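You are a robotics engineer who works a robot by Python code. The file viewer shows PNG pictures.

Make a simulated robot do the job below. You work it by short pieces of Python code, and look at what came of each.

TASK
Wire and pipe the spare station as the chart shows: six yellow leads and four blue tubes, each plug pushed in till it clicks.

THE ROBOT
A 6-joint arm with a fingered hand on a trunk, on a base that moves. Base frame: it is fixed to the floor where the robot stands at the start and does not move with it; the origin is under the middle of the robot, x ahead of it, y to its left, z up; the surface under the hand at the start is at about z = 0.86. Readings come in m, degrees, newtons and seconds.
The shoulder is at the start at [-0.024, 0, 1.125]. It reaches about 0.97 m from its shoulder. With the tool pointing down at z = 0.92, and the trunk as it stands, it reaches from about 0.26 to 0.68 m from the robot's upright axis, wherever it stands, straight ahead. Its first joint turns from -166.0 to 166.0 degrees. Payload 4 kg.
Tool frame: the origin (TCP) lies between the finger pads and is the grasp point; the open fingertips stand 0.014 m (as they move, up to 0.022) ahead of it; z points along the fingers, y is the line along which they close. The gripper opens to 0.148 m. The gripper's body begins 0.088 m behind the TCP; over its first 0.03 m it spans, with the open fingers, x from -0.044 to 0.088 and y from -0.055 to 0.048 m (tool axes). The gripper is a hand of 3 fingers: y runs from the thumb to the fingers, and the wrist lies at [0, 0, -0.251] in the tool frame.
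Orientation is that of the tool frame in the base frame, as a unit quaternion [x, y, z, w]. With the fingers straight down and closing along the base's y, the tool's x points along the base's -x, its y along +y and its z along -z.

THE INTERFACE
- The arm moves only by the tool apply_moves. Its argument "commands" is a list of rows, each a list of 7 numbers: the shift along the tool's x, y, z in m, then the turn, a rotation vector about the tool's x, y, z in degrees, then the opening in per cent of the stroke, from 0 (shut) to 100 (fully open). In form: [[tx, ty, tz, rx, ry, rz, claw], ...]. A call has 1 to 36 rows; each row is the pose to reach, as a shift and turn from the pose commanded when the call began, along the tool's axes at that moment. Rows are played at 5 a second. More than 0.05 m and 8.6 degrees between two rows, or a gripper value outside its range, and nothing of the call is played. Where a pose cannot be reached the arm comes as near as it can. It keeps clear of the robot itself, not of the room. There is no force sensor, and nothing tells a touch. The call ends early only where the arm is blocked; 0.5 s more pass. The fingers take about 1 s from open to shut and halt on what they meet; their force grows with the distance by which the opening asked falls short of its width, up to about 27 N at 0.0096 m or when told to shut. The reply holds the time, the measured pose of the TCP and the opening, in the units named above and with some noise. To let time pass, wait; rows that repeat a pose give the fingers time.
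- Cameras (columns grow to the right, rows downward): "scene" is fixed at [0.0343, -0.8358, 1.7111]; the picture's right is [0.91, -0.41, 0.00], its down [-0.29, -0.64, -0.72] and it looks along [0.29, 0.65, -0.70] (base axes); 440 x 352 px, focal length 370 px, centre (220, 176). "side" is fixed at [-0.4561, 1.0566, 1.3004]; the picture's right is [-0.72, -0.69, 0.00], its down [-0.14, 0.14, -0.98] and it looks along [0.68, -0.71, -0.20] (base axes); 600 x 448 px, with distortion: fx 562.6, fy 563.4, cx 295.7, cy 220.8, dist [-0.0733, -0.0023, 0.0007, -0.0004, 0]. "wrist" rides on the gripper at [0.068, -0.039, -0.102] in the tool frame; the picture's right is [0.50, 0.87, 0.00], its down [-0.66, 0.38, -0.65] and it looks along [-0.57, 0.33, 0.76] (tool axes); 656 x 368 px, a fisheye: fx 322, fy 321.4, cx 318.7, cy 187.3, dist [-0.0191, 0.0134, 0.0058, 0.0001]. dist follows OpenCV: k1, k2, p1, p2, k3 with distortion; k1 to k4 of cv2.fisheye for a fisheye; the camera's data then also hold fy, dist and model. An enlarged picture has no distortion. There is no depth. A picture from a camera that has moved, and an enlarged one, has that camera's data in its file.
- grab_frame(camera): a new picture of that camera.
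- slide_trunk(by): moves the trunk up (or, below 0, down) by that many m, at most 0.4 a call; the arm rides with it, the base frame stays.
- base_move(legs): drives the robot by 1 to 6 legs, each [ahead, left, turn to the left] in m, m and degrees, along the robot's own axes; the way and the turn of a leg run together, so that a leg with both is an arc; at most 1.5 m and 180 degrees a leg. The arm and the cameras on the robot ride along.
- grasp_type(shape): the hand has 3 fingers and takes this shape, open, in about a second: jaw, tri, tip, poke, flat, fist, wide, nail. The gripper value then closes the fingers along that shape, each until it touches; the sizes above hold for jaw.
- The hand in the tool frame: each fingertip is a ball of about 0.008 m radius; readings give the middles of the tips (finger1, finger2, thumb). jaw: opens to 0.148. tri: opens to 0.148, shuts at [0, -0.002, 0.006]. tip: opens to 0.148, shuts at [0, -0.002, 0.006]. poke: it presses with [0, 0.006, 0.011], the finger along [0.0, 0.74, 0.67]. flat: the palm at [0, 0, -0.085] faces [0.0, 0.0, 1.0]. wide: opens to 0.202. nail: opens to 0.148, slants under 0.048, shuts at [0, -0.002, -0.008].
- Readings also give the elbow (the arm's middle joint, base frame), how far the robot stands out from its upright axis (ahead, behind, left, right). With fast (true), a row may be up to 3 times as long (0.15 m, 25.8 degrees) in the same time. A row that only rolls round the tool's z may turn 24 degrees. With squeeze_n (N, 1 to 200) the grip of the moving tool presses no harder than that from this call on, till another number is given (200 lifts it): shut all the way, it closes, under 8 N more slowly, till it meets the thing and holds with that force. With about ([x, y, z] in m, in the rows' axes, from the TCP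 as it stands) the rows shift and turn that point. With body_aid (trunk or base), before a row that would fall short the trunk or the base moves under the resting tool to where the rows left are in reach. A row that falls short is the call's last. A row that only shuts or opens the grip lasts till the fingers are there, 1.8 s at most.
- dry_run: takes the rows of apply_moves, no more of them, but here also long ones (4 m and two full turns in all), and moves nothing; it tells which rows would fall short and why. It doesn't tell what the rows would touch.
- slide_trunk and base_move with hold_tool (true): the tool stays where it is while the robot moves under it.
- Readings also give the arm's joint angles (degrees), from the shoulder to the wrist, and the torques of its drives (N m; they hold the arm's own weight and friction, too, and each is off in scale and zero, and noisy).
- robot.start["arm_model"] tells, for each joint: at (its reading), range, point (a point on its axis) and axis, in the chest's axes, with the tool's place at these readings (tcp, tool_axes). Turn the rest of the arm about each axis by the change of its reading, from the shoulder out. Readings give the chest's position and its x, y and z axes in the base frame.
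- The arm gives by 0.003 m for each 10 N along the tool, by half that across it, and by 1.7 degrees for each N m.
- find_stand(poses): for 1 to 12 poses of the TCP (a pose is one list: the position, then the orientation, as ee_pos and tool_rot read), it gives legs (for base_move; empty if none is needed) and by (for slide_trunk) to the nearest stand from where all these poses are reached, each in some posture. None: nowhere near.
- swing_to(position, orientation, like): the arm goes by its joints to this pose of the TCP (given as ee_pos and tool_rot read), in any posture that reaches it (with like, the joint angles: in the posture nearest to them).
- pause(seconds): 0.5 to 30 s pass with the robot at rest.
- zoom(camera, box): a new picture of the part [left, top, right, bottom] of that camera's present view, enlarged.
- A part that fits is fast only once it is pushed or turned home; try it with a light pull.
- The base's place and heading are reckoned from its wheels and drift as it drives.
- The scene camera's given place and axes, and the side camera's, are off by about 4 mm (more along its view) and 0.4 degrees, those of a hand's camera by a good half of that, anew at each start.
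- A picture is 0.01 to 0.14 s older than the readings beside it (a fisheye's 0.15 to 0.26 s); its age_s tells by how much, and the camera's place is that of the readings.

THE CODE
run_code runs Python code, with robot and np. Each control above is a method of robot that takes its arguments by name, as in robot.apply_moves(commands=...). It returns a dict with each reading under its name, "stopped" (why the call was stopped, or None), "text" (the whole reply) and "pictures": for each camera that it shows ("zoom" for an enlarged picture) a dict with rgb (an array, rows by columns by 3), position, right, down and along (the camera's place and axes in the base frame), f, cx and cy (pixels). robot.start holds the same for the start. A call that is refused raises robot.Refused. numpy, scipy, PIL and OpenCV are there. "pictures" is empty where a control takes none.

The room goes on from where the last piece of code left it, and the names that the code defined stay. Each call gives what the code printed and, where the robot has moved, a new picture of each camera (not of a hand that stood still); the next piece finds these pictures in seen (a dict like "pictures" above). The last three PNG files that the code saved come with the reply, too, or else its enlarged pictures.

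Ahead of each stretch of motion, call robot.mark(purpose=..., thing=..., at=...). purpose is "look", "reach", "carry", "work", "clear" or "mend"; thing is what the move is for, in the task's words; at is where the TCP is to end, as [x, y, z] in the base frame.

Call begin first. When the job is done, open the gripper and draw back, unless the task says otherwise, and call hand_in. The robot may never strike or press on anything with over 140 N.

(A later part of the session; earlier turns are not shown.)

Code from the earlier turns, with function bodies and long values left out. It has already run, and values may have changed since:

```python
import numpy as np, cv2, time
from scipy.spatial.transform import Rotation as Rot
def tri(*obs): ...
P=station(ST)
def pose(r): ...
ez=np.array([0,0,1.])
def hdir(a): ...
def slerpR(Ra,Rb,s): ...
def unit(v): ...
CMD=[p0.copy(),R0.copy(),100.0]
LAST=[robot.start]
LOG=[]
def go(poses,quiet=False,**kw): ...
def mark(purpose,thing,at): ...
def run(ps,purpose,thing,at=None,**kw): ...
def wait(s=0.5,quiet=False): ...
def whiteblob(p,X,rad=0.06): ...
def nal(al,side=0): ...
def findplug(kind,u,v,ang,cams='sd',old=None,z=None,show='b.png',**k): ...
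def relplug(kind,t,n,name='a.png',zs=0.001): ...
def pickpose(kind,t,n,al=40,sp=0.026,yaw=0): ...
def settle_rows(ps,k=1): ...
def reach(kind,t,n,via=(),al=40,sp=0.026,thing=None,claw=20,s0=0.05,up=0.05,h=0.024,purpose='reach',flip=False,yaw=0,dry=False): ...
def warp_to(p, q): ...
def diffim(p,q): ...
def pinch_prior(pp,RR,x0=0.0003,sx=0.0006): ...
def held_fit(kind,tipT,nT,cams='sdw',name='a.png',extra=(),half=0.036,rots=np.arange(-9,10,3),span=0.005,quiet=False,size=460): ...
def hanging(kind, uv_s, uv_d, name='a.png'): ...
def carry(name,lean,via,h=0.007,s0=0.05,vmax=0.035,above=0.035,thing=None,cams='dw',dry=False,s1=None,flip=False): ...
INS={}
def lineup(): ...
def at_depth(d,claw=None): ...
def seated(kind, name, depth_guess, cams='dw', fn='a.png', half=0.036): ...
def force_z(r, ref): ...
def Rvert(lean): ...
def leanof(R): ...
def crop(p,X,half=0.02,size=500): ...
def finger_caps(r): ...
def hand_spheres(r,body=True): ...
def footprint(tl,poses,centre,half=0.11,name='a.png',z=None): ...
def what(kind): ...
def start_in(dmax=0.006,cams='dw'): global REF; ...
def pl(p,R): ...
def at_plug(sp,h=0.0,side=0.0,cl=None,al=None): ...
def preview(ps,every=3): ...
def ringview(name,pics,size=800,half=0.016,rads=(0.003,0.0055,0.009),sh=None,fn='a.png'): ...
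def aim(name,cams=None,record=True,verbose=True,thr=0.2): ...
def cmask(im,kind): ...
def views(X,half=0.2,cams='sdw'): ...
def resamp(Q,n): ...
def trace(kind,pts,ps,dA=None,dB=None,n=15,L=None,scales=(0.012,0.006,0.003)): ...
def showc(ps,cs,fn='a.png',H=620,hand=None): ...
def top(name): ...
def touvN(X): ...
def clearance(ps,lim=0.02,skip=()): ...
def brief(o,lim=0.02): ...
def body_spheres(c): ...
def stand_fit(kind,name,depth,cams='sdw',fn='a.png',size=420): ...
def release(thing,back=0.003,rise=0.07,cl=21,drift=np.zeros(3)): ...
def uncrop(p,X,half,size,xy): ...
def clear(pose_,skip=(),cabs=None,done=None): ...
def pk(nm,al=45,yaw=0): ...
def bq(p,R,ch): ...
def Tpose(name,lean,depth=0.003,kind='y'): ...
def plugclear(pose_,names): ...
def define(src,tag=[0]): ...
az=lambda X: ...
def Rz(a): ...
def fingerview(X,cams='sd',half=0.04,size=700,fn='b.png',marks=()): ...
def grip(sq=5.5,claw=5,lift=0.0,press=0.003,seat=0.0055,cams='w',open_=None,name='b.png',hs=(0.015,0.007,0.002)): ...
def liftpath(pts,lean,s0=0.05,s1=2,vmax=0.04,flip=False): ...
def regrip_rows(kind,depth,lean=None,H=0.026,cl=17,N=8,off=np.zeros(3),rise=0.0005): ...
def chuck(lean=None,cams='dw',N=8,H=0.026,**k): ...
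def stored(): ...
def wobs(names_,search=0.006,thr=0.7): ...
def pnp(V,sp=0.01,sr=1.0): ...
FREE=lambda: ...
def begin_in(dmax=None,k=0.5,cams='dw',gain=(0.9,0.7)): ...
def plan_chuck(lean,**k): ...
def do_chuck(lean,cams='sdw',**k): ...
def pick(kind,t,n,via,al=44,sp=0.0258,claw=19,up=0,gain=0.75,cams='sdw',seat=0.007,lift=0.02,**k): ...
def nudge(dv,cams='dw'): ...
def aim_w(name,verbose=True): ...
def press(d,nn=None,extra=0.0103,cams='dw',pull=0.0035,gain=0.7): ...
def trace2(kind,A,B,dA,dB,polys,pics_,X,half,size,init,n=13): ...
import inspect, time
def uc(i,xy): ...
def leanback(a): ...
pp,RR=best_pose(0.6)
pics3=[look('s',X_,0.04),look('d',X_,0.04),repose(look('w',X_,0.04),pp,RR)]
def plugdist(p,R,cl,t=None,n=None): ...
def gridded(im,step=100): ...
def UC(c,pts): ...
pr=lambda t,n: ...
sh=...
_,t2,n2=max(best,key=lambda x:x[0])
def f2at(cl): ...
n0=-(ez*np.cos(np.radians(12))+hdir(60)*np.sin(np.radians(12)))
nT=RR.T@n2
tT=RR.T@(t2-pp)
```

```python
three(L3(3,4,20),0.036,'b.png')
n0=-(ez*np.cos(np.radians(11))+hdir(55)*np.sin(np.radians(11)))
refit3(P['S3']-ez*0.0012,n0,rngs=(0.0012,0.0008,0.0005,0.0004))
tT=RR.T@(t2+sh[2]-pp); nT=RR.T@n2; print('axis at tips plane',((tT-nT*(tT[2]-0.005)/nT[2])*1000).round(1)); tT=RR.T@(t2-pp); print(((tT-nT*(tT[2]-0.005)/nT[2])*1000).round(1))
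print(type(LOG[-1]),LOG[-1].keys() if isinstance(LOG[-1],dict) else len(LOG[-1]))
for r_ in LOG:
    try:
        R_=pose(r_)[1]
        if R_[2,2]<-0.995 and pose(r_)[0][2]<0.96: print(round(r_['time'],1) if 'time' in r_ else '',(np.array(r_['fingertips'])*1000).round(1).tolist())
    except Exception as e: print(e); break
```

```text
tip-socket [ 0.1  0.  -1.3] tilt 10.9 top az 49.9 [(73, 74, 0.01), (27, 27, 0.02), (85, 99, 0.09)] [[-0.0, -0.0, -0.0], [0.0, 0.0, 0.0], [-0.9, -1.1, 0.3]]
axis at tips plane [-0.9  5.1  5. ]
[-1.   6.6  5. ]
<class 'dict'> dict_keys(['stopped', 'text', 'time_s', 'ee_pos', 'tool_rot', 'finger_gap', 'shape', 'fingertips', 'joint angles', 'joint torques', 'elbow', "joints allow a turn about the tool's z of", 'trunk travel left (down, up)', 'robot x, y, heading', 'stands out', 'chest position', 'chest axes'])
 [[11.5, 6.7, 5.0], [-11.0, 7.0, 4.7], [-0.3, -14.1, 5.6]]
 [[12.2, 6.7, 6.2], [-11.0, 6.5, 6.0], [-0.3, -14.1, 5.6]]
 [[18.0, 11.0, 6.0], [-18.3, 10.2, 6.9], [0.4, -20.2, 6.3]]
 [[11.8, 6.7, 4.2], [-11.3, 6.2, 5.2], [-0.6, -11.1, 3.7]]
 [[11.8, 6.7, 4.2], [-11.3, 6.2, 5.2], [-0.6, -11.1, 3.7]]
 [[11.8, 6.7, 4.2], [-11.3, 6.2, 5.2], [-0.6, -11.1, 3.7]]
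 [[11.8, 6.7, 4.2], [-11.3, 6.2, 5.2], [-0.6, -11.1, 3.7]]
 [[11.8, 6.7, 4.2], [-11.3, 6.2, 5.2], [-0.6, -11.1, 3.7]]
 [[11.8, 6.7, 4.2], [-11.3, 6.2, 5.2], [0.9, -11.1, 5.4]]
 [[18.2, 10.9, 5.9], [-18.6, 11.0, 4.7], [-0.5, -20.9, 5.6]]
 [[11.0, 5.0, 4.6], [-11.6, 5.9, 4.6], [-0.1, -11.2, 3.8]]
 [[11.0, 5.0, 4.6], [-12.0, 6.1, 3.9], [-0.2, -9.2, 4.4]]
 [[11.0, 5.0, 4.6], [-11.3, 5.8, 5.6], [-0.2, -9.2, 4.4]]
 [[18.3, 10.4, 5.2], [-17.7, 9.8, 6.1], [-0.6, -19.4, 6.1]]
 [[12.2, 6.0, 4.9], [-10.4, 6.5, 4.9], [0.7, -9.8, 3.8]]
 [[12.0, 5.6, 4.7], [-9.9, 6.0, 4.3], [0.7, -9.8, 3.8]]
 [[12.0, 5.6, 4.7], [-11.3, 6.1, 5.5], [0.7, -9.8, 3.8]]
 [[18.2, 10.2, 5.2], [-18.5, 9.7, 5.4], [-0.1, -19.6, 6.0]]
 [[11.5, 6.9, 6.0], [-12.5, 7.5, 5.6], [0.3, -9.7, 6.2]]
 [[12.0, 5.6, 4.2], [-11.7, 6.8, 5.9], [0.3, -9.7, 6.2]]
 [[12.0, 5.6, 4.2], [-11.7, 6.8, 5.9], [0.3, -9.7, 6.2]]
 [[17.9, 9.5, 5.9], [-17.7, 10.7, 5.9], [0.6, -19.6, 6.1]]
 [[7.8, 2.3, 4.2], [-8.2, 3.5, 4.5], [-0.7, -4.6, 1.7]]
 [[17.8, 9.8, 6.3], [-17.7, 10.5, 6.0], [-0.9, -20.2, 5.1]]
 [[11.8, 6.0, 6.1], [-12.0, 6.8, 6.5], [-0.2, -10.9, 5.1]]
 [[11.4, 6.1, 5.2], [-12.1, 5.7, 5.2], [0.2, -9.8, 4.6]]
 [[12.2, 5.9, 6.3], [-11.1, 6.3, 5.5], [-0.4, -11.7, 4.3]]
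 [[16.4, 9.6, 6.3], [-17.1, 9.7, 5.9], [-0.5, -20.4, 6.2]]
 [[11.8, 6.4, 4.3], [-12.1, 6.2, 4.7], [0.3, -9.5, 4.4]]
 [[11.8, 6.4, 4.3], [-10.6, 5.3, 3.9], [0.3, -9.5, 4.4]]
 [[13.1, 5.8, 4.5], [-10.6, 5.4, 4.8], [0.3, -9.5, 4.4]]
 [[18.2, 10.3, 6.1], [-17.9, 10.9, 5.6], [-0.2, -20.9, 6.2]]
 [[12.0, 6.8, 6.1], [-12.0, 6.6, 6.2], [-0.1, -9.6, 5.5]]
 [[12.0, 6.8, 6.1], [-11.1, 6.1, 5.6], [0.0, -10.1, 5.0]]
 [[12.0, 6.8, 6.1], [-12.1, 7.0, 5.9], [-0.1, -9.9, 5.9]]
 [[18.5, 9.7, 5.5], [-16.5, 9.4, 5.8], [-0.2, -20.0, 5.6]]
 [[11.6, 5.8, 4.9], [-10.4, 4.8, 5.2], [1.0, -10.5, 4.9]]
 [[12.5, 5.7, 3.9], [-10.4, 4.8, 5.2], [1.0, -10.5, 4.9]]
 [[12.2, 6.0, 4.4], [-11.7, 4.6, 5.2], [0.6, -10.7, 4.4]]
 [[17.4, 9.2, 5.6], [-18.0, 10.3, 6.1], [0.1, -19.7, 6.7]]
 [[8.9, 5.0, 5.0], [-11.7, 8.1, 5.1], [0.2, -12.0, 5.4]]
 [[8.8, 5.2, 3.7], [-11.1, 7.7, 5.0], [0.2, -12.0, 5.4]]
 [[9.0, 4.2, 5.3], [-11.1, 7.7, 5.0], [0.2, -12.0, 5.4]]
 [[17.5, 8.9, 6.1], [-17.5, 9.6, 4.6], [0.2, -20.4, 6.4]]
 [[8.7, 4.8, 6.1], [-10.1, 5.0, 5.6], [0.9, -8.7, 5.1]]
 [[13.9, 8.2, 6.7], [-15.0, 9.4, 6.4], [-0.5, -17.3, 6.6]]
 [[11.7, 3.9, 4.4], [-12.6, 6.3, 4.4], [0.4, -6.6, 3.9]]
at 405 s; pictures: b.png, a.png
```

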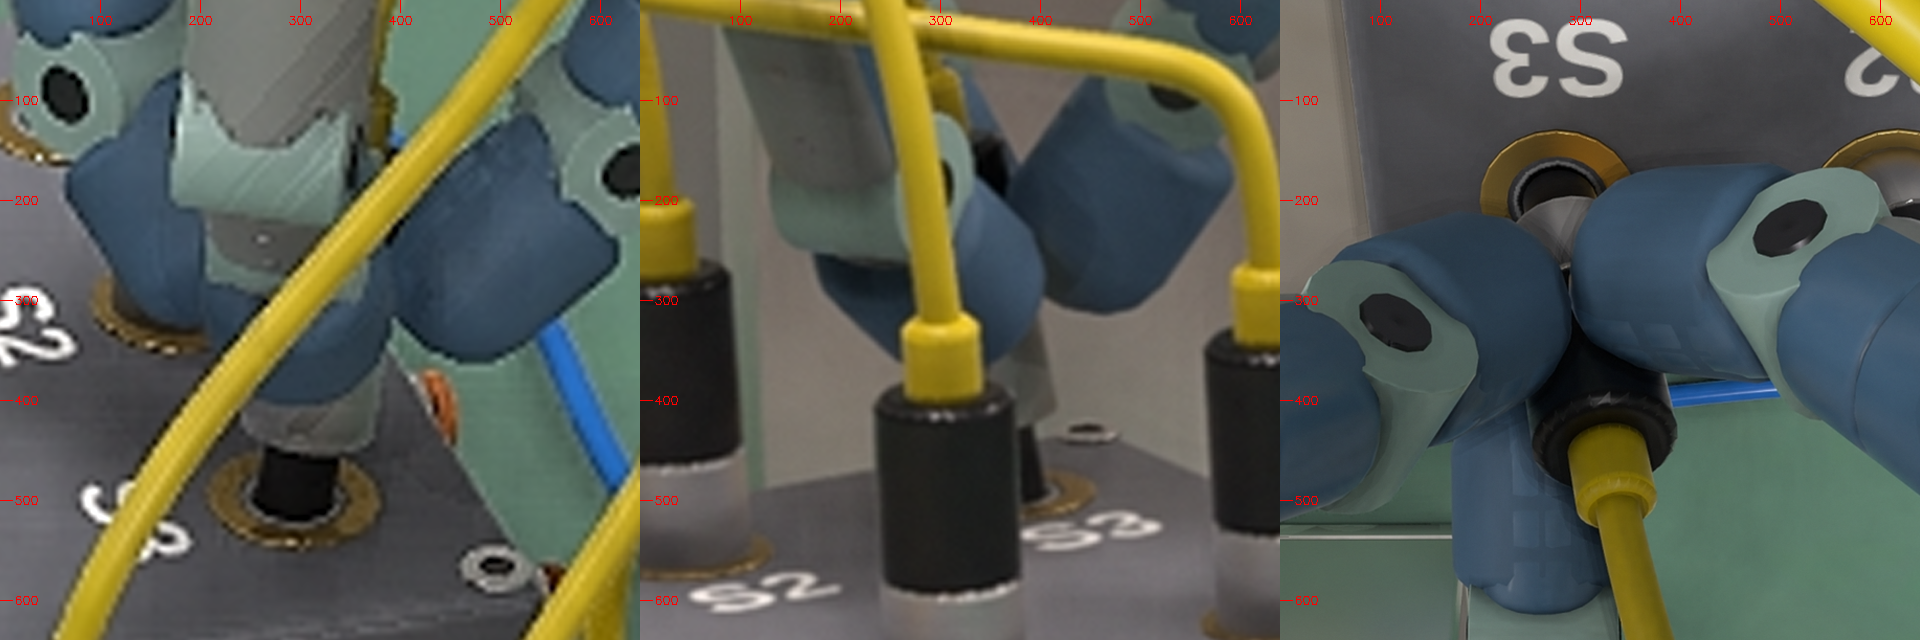

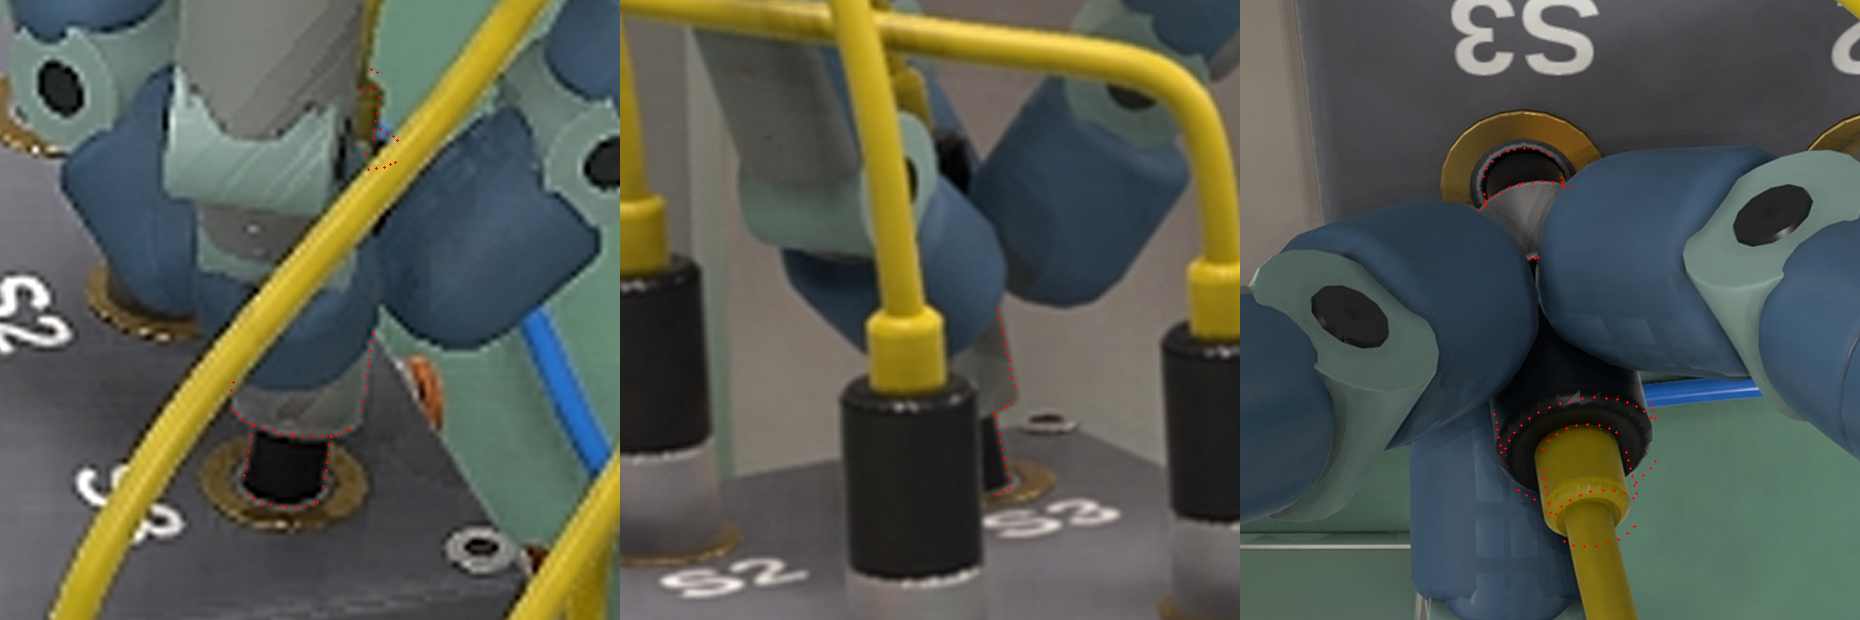

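```python
p0,R0_=CMD[0].copy(),CMD[1].copy(); piv=t2+(p0-pp)      # the tip in the frame of the commands
ax=np.cross(n2,-ez); ang=np.arcsin(np.linalg.norm(ax)); ax=unit(ax); ps=[]
for f_,dz in ((0.3,0.0002),(0.65,0.0006),(0.9,0.0012),(1.0,0.002),(1.0,0.003)):
    Q_=Rot.from_rotvec(ax*ang*f_).as_matrix(); ps.append((piv+Q_@(p0-piv)-ez*dz,Q_@R0_,2))
clearance(ps); ref=LOG[-1]
r=run(ps,'work','yellow lead plug into S3'); print(force_z(r,ref))
three(L3(0,0,20),0.036,'b.png'); refit3(P['S3']-ez*0.003,-ez,rngs=(0.0012,0.0008,0.0005,0.0004))
```

```text
clear mm(row): cS5 -27(4) cX5 -4(0) pS2 8(0) cX1 12(0) S 14(4)
rows 5 margin 56 maxstep 6 err 0.0000 q end [ -8.  33.  91.   7.  39. -48.] min|q6| 39
t 406.4 stop None uvz [0.0566 0.0844 0.9363] err(world mm) [-0.3  0.7  0.9] rot [ 0.29 -0.07 -0.24] gap 0.01
  tips [[11.7, 3.9, 4.4], [-12.6, 6.3, 4.4], [0.4, -6.2, 3.6]] q [-8.4, 33.2, 0.0, 91.0, 7.9, 39.1, -48.1] tq [-0.35, -17.48, 0.05, -5.24, 0.05, 0.15, 0.07]
[-1.9 -0.7  8.7]
tip-socket [ 0.1  0.1 -2.6] tilt 0.6 top az -94.5 [(77, 79, 0.01), (25, 25, 0.01), (77, 96, 0.1)] [[-0.0, 0.0, -0.0], [0.0, 0.0, 0.0], [-0.1, -0.9, -0.8]]
at 406 s; pictures: scene, wrist, side, b.png, a.png
```

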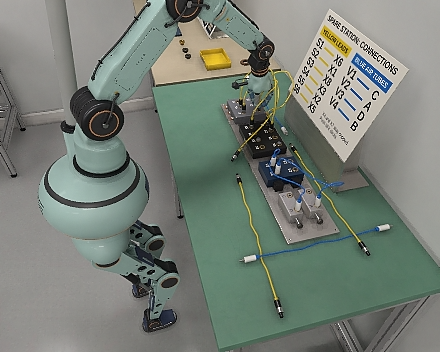

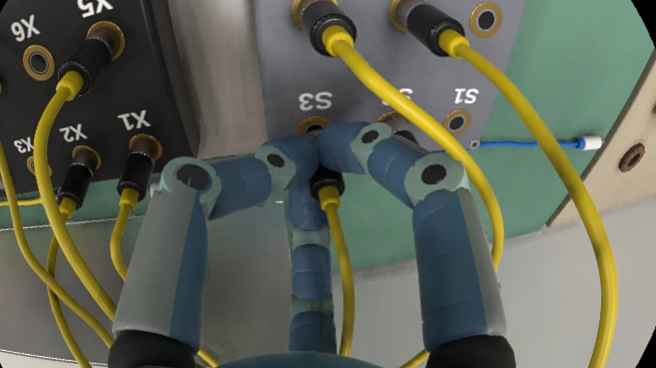

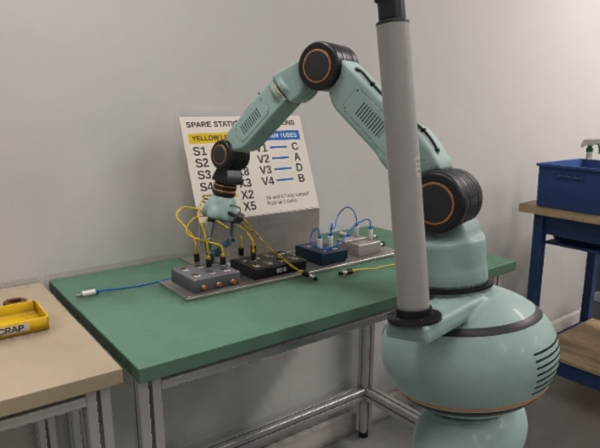

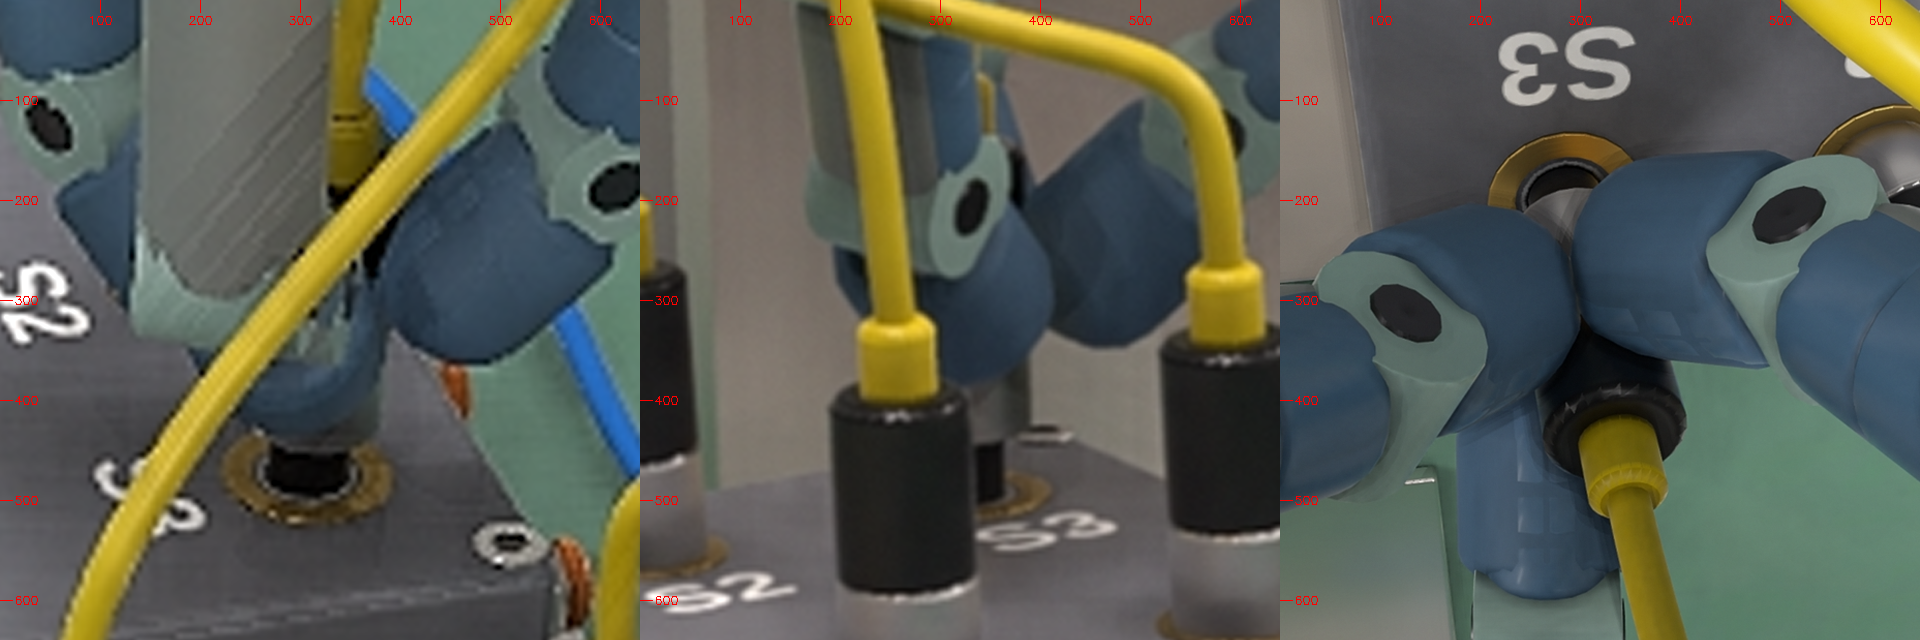

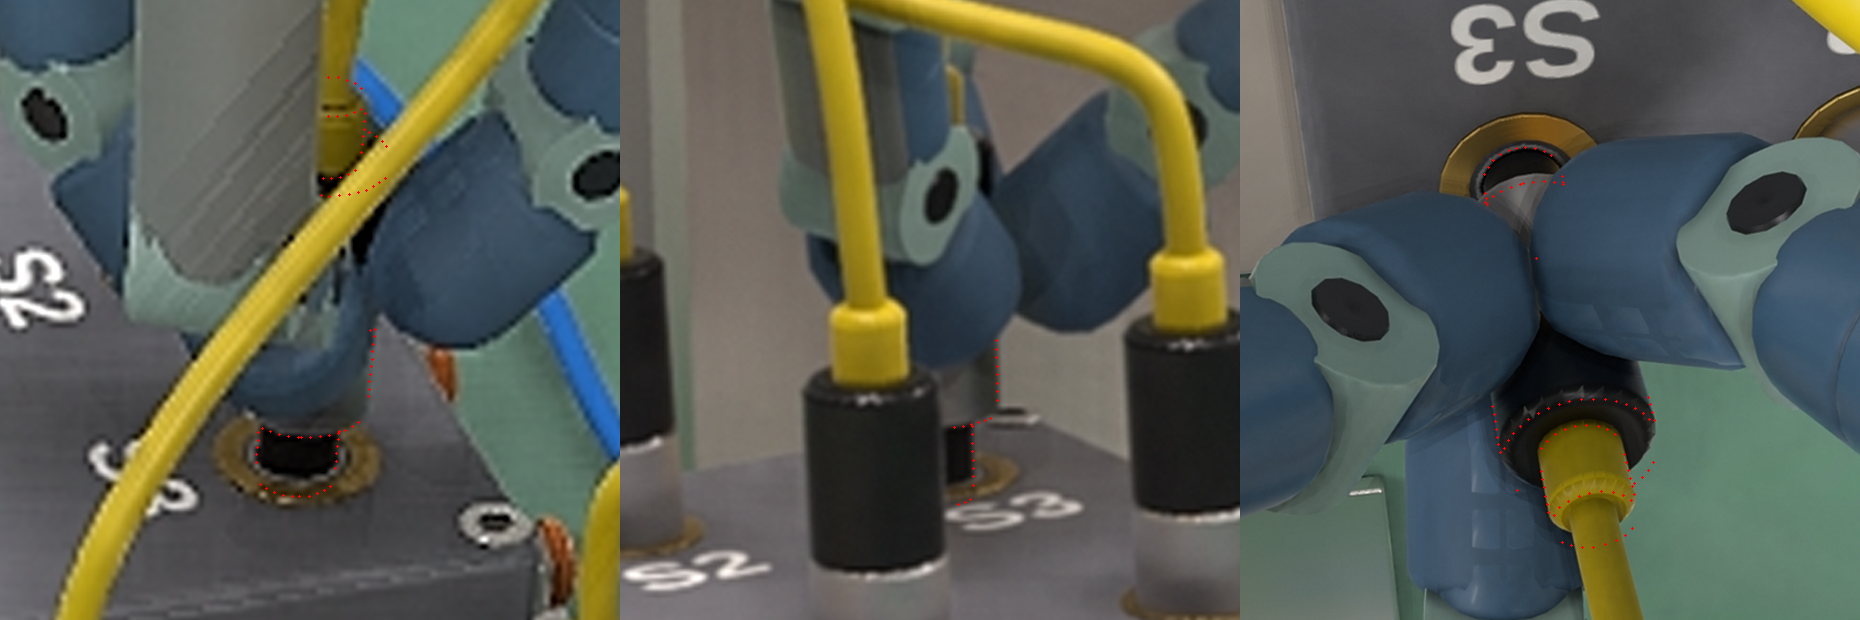

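```python
print(press(0.0026,None,extra=0.009,cams='sdw',pull=0.0048))
```

```text
t 408.2 stop None uvz [0.0572 0.0825 0.9198] err(world mm) [-0.1 -1.3  0.8] rot [ 0.22  0.08 -0.24] gap 0.0063
  tips [[7.9, 0.2, 3.5], [-10.2, 1.3, 3.9], [-0.6, -3.9, 2.1]] q [-8.3, 34.8, 0.0, 91.4, 8.2, 37.4, -48.6] tq [-3.23, -19.62, -0.16, -7.22, 0.72, -0.84, 0.0]
push force [-4.7 -4.7  5.9] hand moved 16.5
depth 10.68 top leans (u,v deg) [2.2 3.4] [(34, 38, 0.01), (8, 34, 0.05), (36, 75, 0.09)] [[-0.0, 0.0, 0.0], [0.0, 0.0, 0.0], [-0.8, 1.4, -1.0]]
t 410.4 stop None uvz [0.0561 0.0815 0.9299] err(world mm) [-1.3 -2.1 -2.6] rot [ 0.15  0.22 -0.23] gap 0.0028
  tips [[9.9, 3.1, 5.9], [-11.5, 2.9, 7.4], [0.3, -9.2, 6.3]] q [-8.3, 33.7, 0.0, 91.2, 7.8, 38.8, -48.2] tq [-2.41, -22.25, -0.08, -8.87, 0.74, -0.93, 0.07]
pull force [-4.4 -3.6  0.8]
depth 9.93 top leans (u,v deg) [-3.6 -3. ] [(42, 45, 0.09), (21, 48, 0.08), (34, 78, 0.19)] [[-0.0, 0.0, 0.0], [-0.0, 0.0, -0.0], [-0.7, 0.5, -0.9]]
(np.float64(0.010681342197175647), np.float64(0.009932802436108057))
at 410 s; pictures: scene, wrist, side, a.png
```

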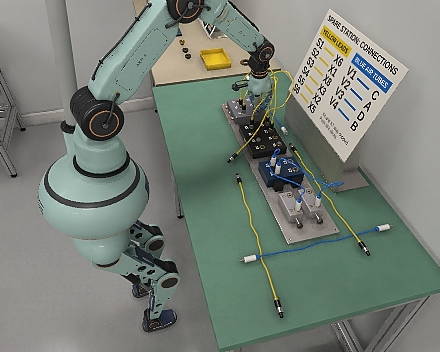

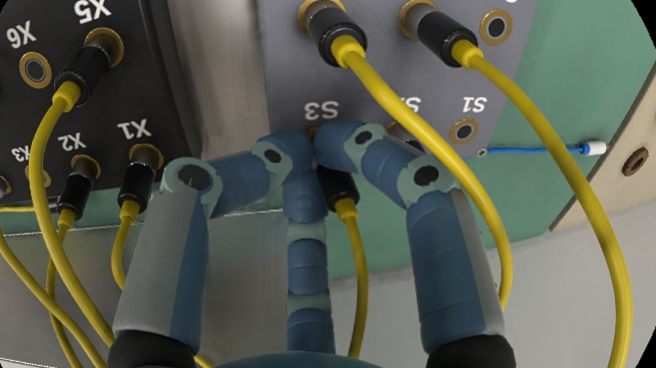

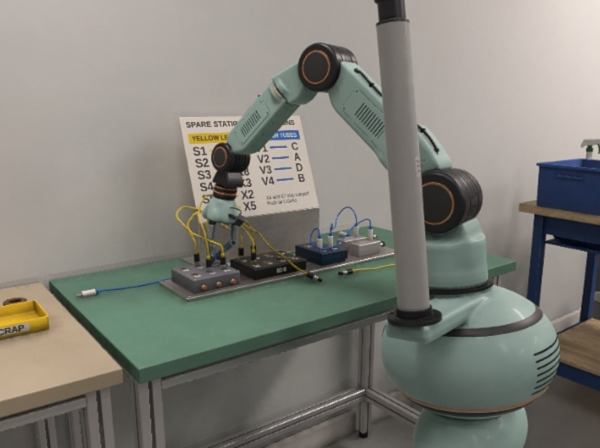

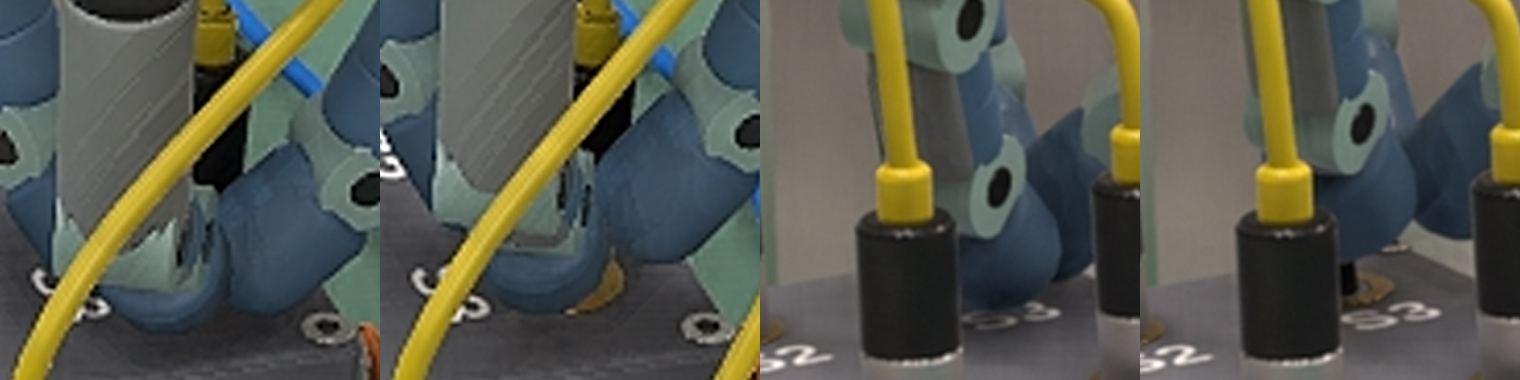

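```python
three(L3(2,2,22),0.036,'b.png')
n0=-(ez*np.cos(np.radians(8))+hdir(55)*np.sin(np.radians(8)))
rear=tri((pics3[0],uc(0,(360,140))),(pics3[2],uc(2,(420,430))))
print(rel(rear[0]))
```

```text
[[ 8. 11. 36.]]
at 410 s; pictures: b.png
```

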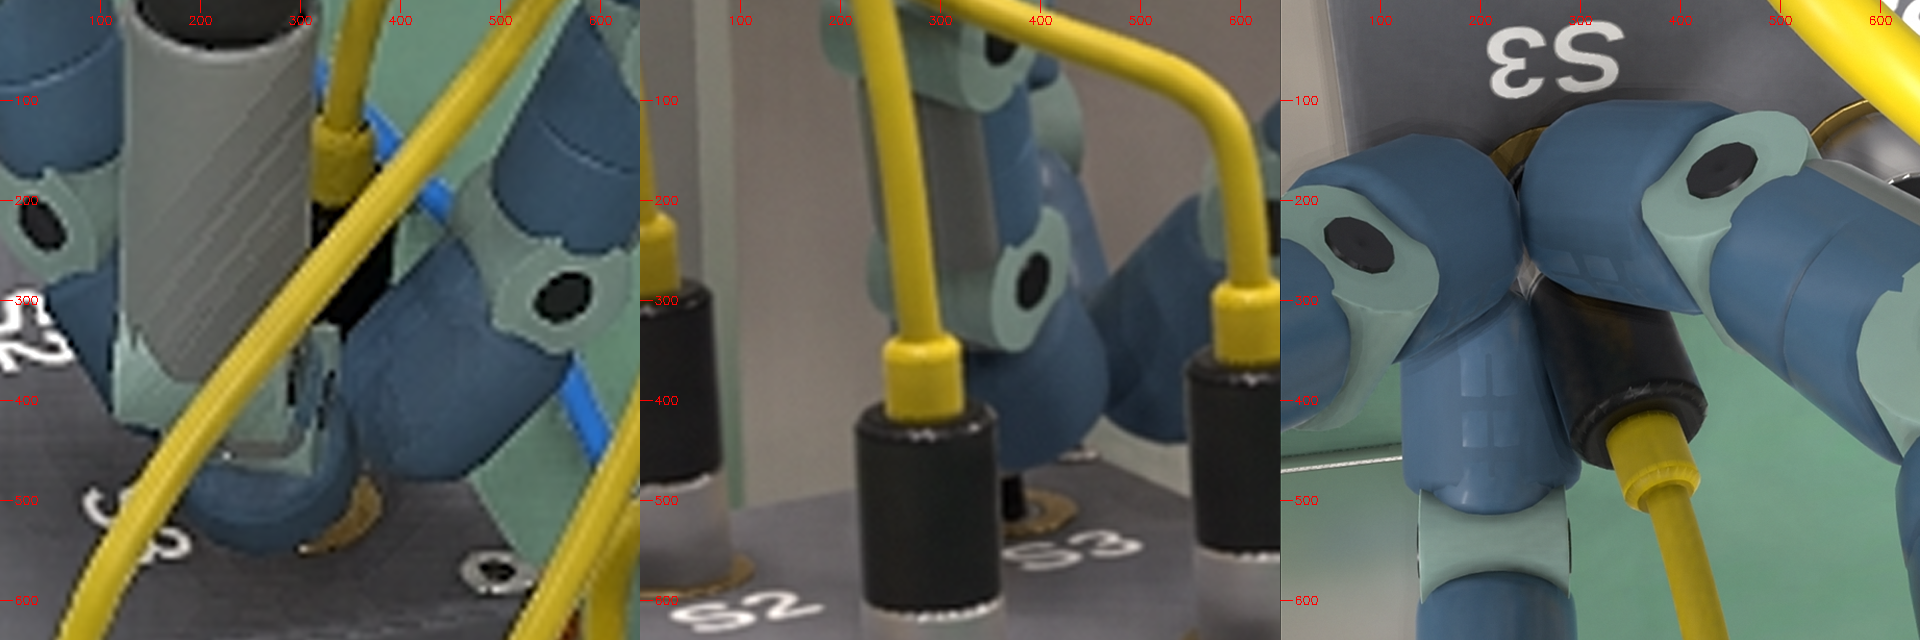

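```python
top_=tri((pics3[0],uc(0,(343,130))),(pics3[2],uc(2,(385,488)))); print(rel(top_[0]),top_[1])
n0=unit(P['S3']-top_[0]); t0=top_[0]+n0*0.05; print(rel(t0))
refit3(t0,n0,rngs=(0.0012,0.0008,0.0005,0.0004))
tT=RR.T@(t2+sh[2]-pp); nT=RR.T@n2; print('axis at tips plane',((tT-nT*(tT[2]-0.006)/nT[2])*1000).round(1),'s',((tT[2]-0.006)/nT[2]*1000).round(1),nT.round(2))
print(rel(pp+np.array(LAST[0]['fingertips'])@RR.T))
```

```text
[[ 4.  5. 44.]] [0.22, 0.22]
[[-0. -1. -5.]]
tip-socket [-0.7  0.  -4.9] tilt 7.4 top az 46.2 [(50, 54, 0.08), (23, 26, 0.07), (93, 99, 0.1)] [[-0.0, -0.0, -0.1], [0.0, 0.0, 0.1], [-0.3, -0.4, 0.5]]
axis at tips plane [-1.1 10.6  6. ] s 27.8 [ 0.06 -0.31  0.95]
[[-12.   1.  21.]
 [  7.  -9.  21.]
 [ -9. -14.  19.]]
at 410 s; pictures: a.png
```

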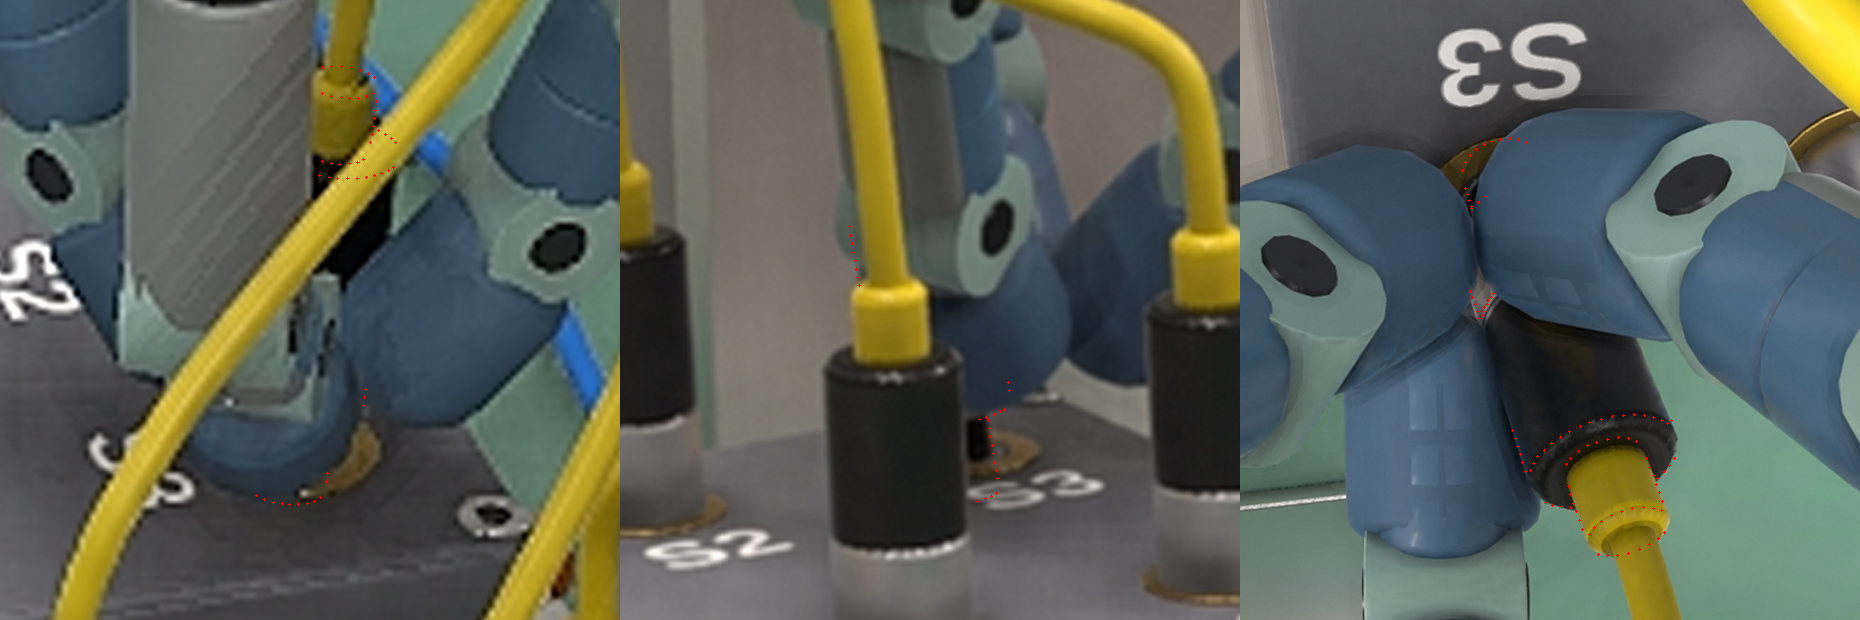

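```python
p0,R0_=CMD[0].copy(),CMD[1].copy(); RE=Rvert(240); g=np.array([0,0.0008,0.005]); Xe=L3(1.0,1.0,5.1+24); X0=p0+R0_@g
ps=[(p0,R0_,17),(p0,R0_,17)]
for f_ in (0.3,0.65,0.9,1.0):
    R=slerpR(R0_,RE,f_); ps.append((X0+(Xe-X0)*f_-R@g,R,17))
clearance(ps); print([plugdist(*h) for h in ps])
r=run(ps,'mend','yellow lead plug in S3'); wait(0.5,True); INS['ref']=LOG[-1]
three(L3(2,2,22),0.036,'b.png'); refit3(t2,unit(n2-ez),rngs=(0.0015,0.001,0.0007,0.0005,0.0004))
tT=RR.T@(t2+sh[2]-pp); nT=RR.T@n2; print('axis at tips plane',((tT-nT*(tT[2]-0.006)/nT[2])*1000).round(1),'s',((tT[2]-0.006)/nT[2]*1000).round(1),nT.round(2))
```

```text
clear mm(row): cS5 -27(0) cX5 -6(5) pS2 3(5) cX1 8(5) S 10(0)
[[4.3, 1.6, 14.9], [4.3, 1.6, 14.9], [4.2, 2.3, 13.3], [4.3, 3.3, 11.3], [4.5, 4.1, 9.8], [4.7, 4.5, 9.2]]
rows 6 margin 56 maxstep 6 err 0.0000 q end [-11.  40.  78.  -2.  56. -39.] min|q6| 39
t 412.9 stop None uvz [0.0643 0.09   0.9376] err(world mm) [ 1.6 -0.6 -1. ] rot [ 0.15  0.07 -0.06] gap 0.0261
  tips [[18.6, 9.9, 5.9], [-17.2, 10.7, 5.1], [0.5, -20.8, 5.5]] q [-11.3, 39.4, 0.0, 77.9, -1.7, 55.3, -38.6] tq [-1.39, -23.85, -0.05, -7.6, 0.1, -0.41, 0.04]
tip-socket [ 0.2  0.7 -4.4] tilt 4.3 top az 55.5 [(48, 51, 0.1), (97, 102, 0.08), (108, 182, 0.15)] [[-0.1, -0.0, -0.1], [0.1, 0.1, 0.2], [-1.1, -1.8, -1.1]]
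axis at tips plane [0.7 0.2 6. ] s 33.4 [ 0.01 -0.08  1.  ]
at 414 s; pictures: scene, wrist, side, b.png, a.png
```

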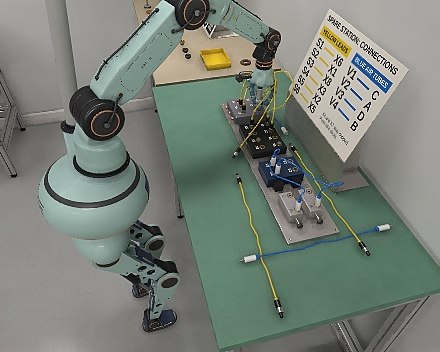

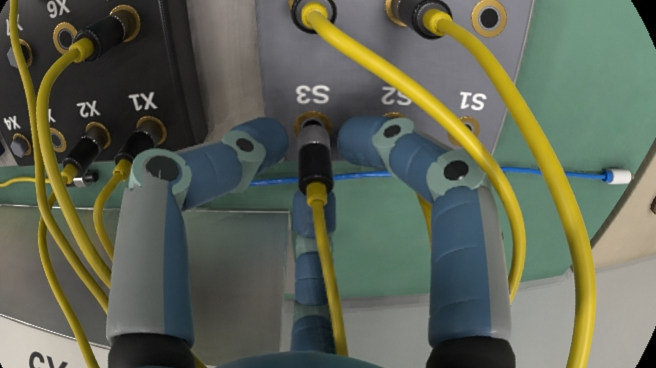

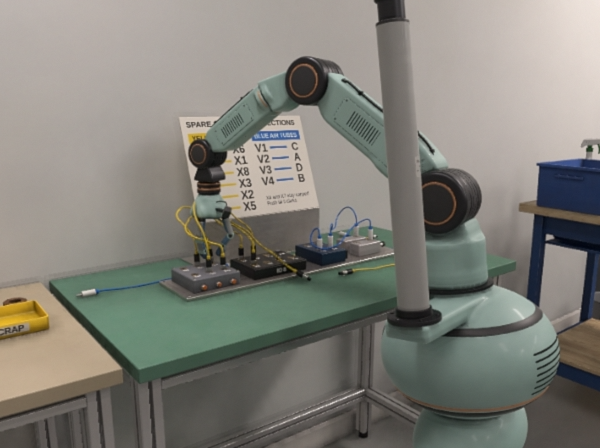

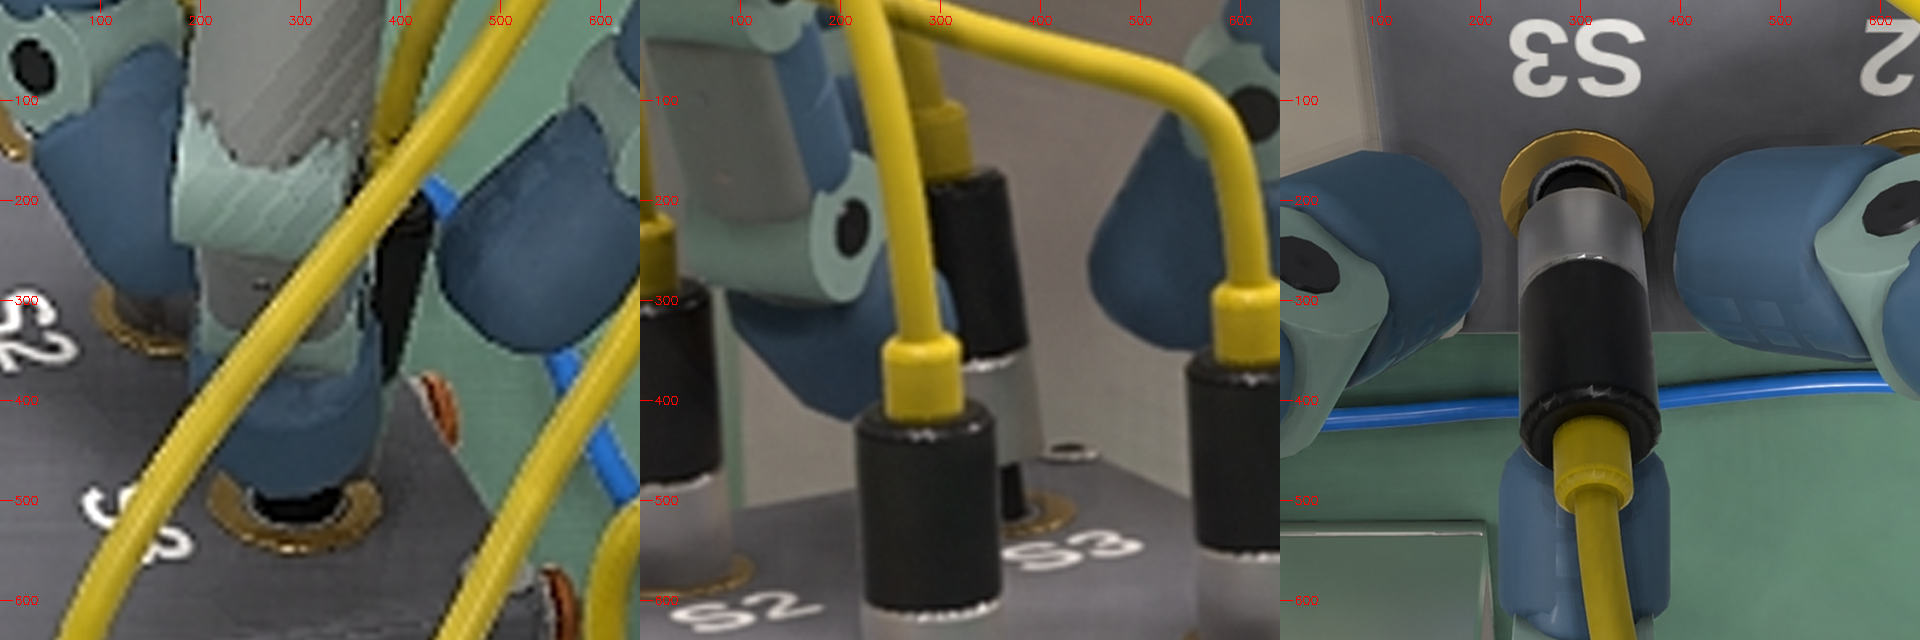

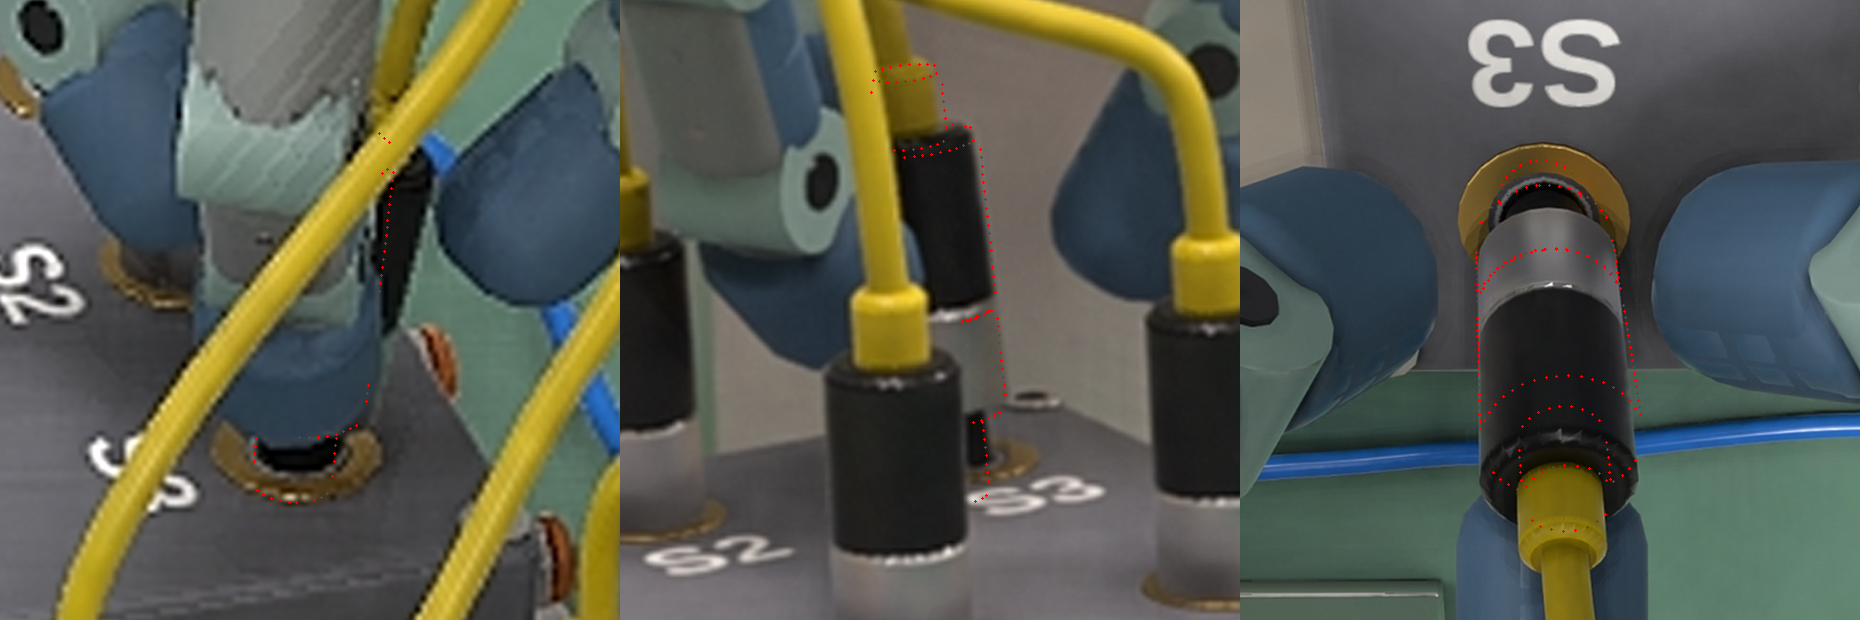

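```python
define('''
def leanfit(name,d0=0.003,tilts=(0,5,10),kind='y',plugs=(),show=True):
    global t2,n2,sh
    occ2=list(occ)+[(P[k],P[k]+ez*0.032,0.0078) for k in plugs]; out=[]
    for tl_ in tilts:
        for a in ((0,) if tl_==0 else range(0,360,60)):
            n0=-(ez*np.cos(np.radians(tl_))+hdir(a)*np.sin(np.radians(tl_)))
            try: t_,n_,s_,q=fitplug2(kind,P[name]+n0*d0,n0,pics3,[0.0002,0.0002,0.002],occ=occ2,rngs=(0.0012,0.0008,0.0005,0.0004),prior=lambda t,n:((t+n*((P[name][2]-t[2])/n[2])-P[name])[:2]/0.0004))
            except Exception as e: continue
            out.append((sum(x[0] for x in q)-0.7*sum(x[1]-x[0] for x in q),t_,n_,s_,q))
    _,t2,n2,sh,q=max(out,key=lambda x:x[0]); d=P[name][2]-t2[2]
    tT=RR.T@(t2+sh[2]-pp); nT=RR.T@n2
    print('depth %.1f tilt %.1f az %.0f'%(d*1000,np.degrees(np.arccos(-n2[2])),np.degrees(np.arctan2(-n2@ev,-n2@eu))),q,(sh*1000).round(1).tolist(),'axis in hand',((tT-nT*(tT[2]-0.006)/nT[2])*1000).round(1)[:2],'s %.1f'%((tT[2]-0.006)/nT[2]*1000))
    if show: save(mont([overlay(p,kind,t2+s,n2,occ2,size=620,half=0.036) for p,s in zip(pics3,sh)],3),'a.png')
    return d,n2
''')
t_=time.time(); leanfit('S3',plugs=('S5',)); print(time.time()-t_)
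```

```text
depth 3.7 tilt 8.9 az 16 [(83, 86, 0.07), (102, 105, 0.04), (180, 186, 0.12)] [[0.0, -0.0, -0.0], [0.1, 0.1, 0.0], [0.2, -0.8, -0.1]] axis in hand [-2.7  2. ] s 31.9
26.588849782943726
at 414 s; pictures: a.png
```

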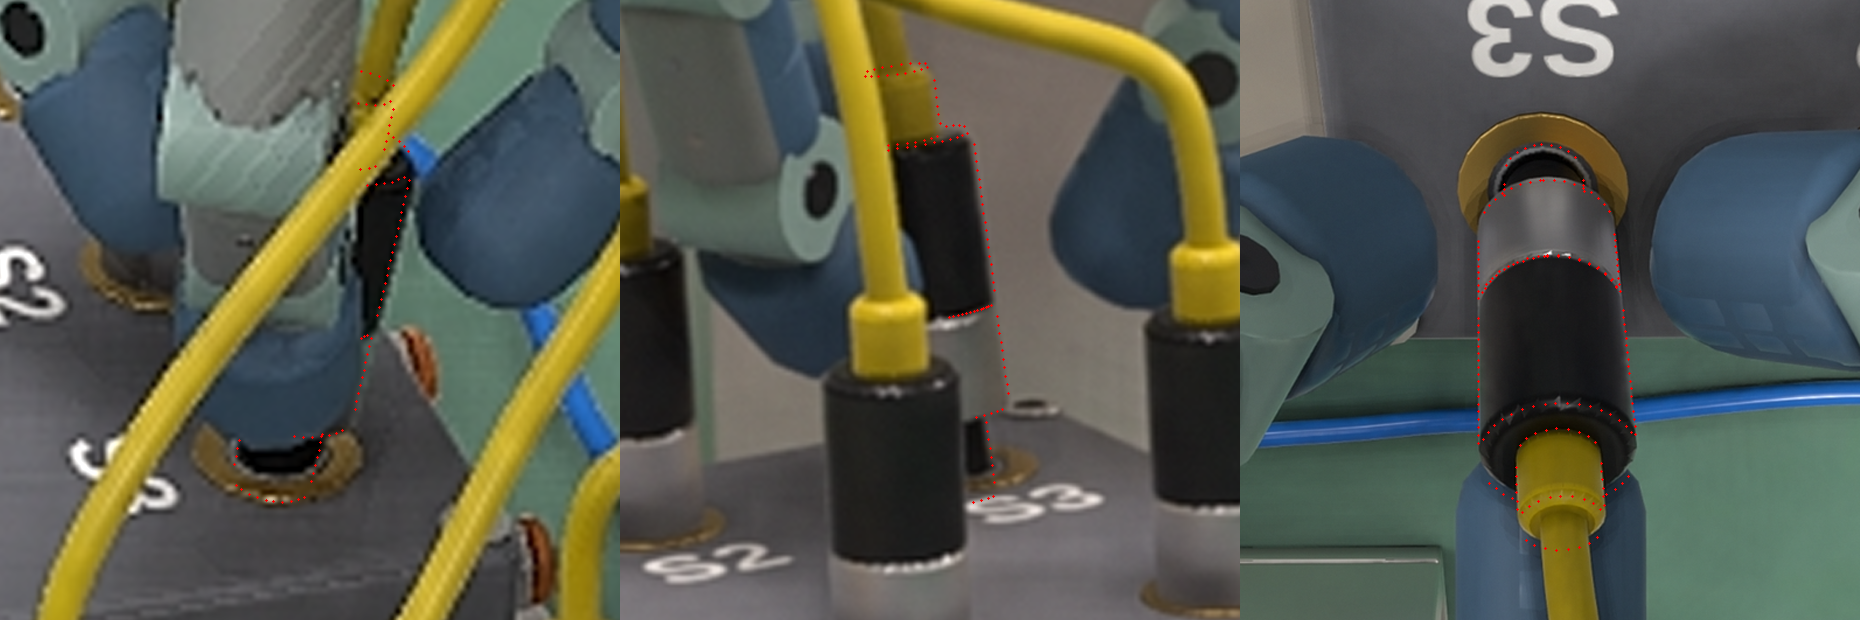

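```python
dv=CMD[1]@np.array([-0.0023,0.0012,0]); mark('mend','yellow lead plug in S3',CMD[0]+dv)
go([(CMD[0]+dv,CMD[1],17)],quiet=True); INS['ref']=LOG[-1]
go([(CMD[0],CMD[1],2)]*2,squeeze_n=20)
three(L3(2,2,22),0.036,'b.png'); refit3(t2,n2,rngs=(0.0012,0.0008,0.0005,0.0004),plugs=('S5',))
tT=RR.T@(t2+sh[2]-pp); nT=RR.T@n2; print('axis at tips plane',((tT-nT*(tT[2]-0.006)/nT[2])*1000).round(1),'s',((tT[2]-0.006)/nT[2]*1000).round(1),nT.round(2))
```

```text
t 416.4 stop None uvz [0.0664 0.0906 0.9384] err(world mm) [ 1.2  0.2 -0.2] rot [ 0.04  0.11 -0.06] gap 0.008
  tips [[12.3, 7.2, 6.1], [-11.0, 5.6, 6.1], [0.5, -11.8, 5.9]] q [-11.2, 39.7, 0.0, 77.1, -1.7, 55.8, -38.7] tq [-1.16, -24.01, 0.32, -8.33, -0.03, -0.57, 0.07]
tip-socket [-0.3  0.1 -4. ] tilt 9.7 top az 19.7 [(59, 63, 0.01), (85, 85, 0.02), (117, 130, 0.11)] [[0.0, 0.0, 0.1], [-0.0, -0.0, -0.1], [-0.4, -0.2, -0.4]]
axis at tips plane [-0.1  1.6  6. ] s 32.8 [ 0.11 -0.13  0.99]
at 416 s; pictures: scene, wrist, side, b.png, a.png
```

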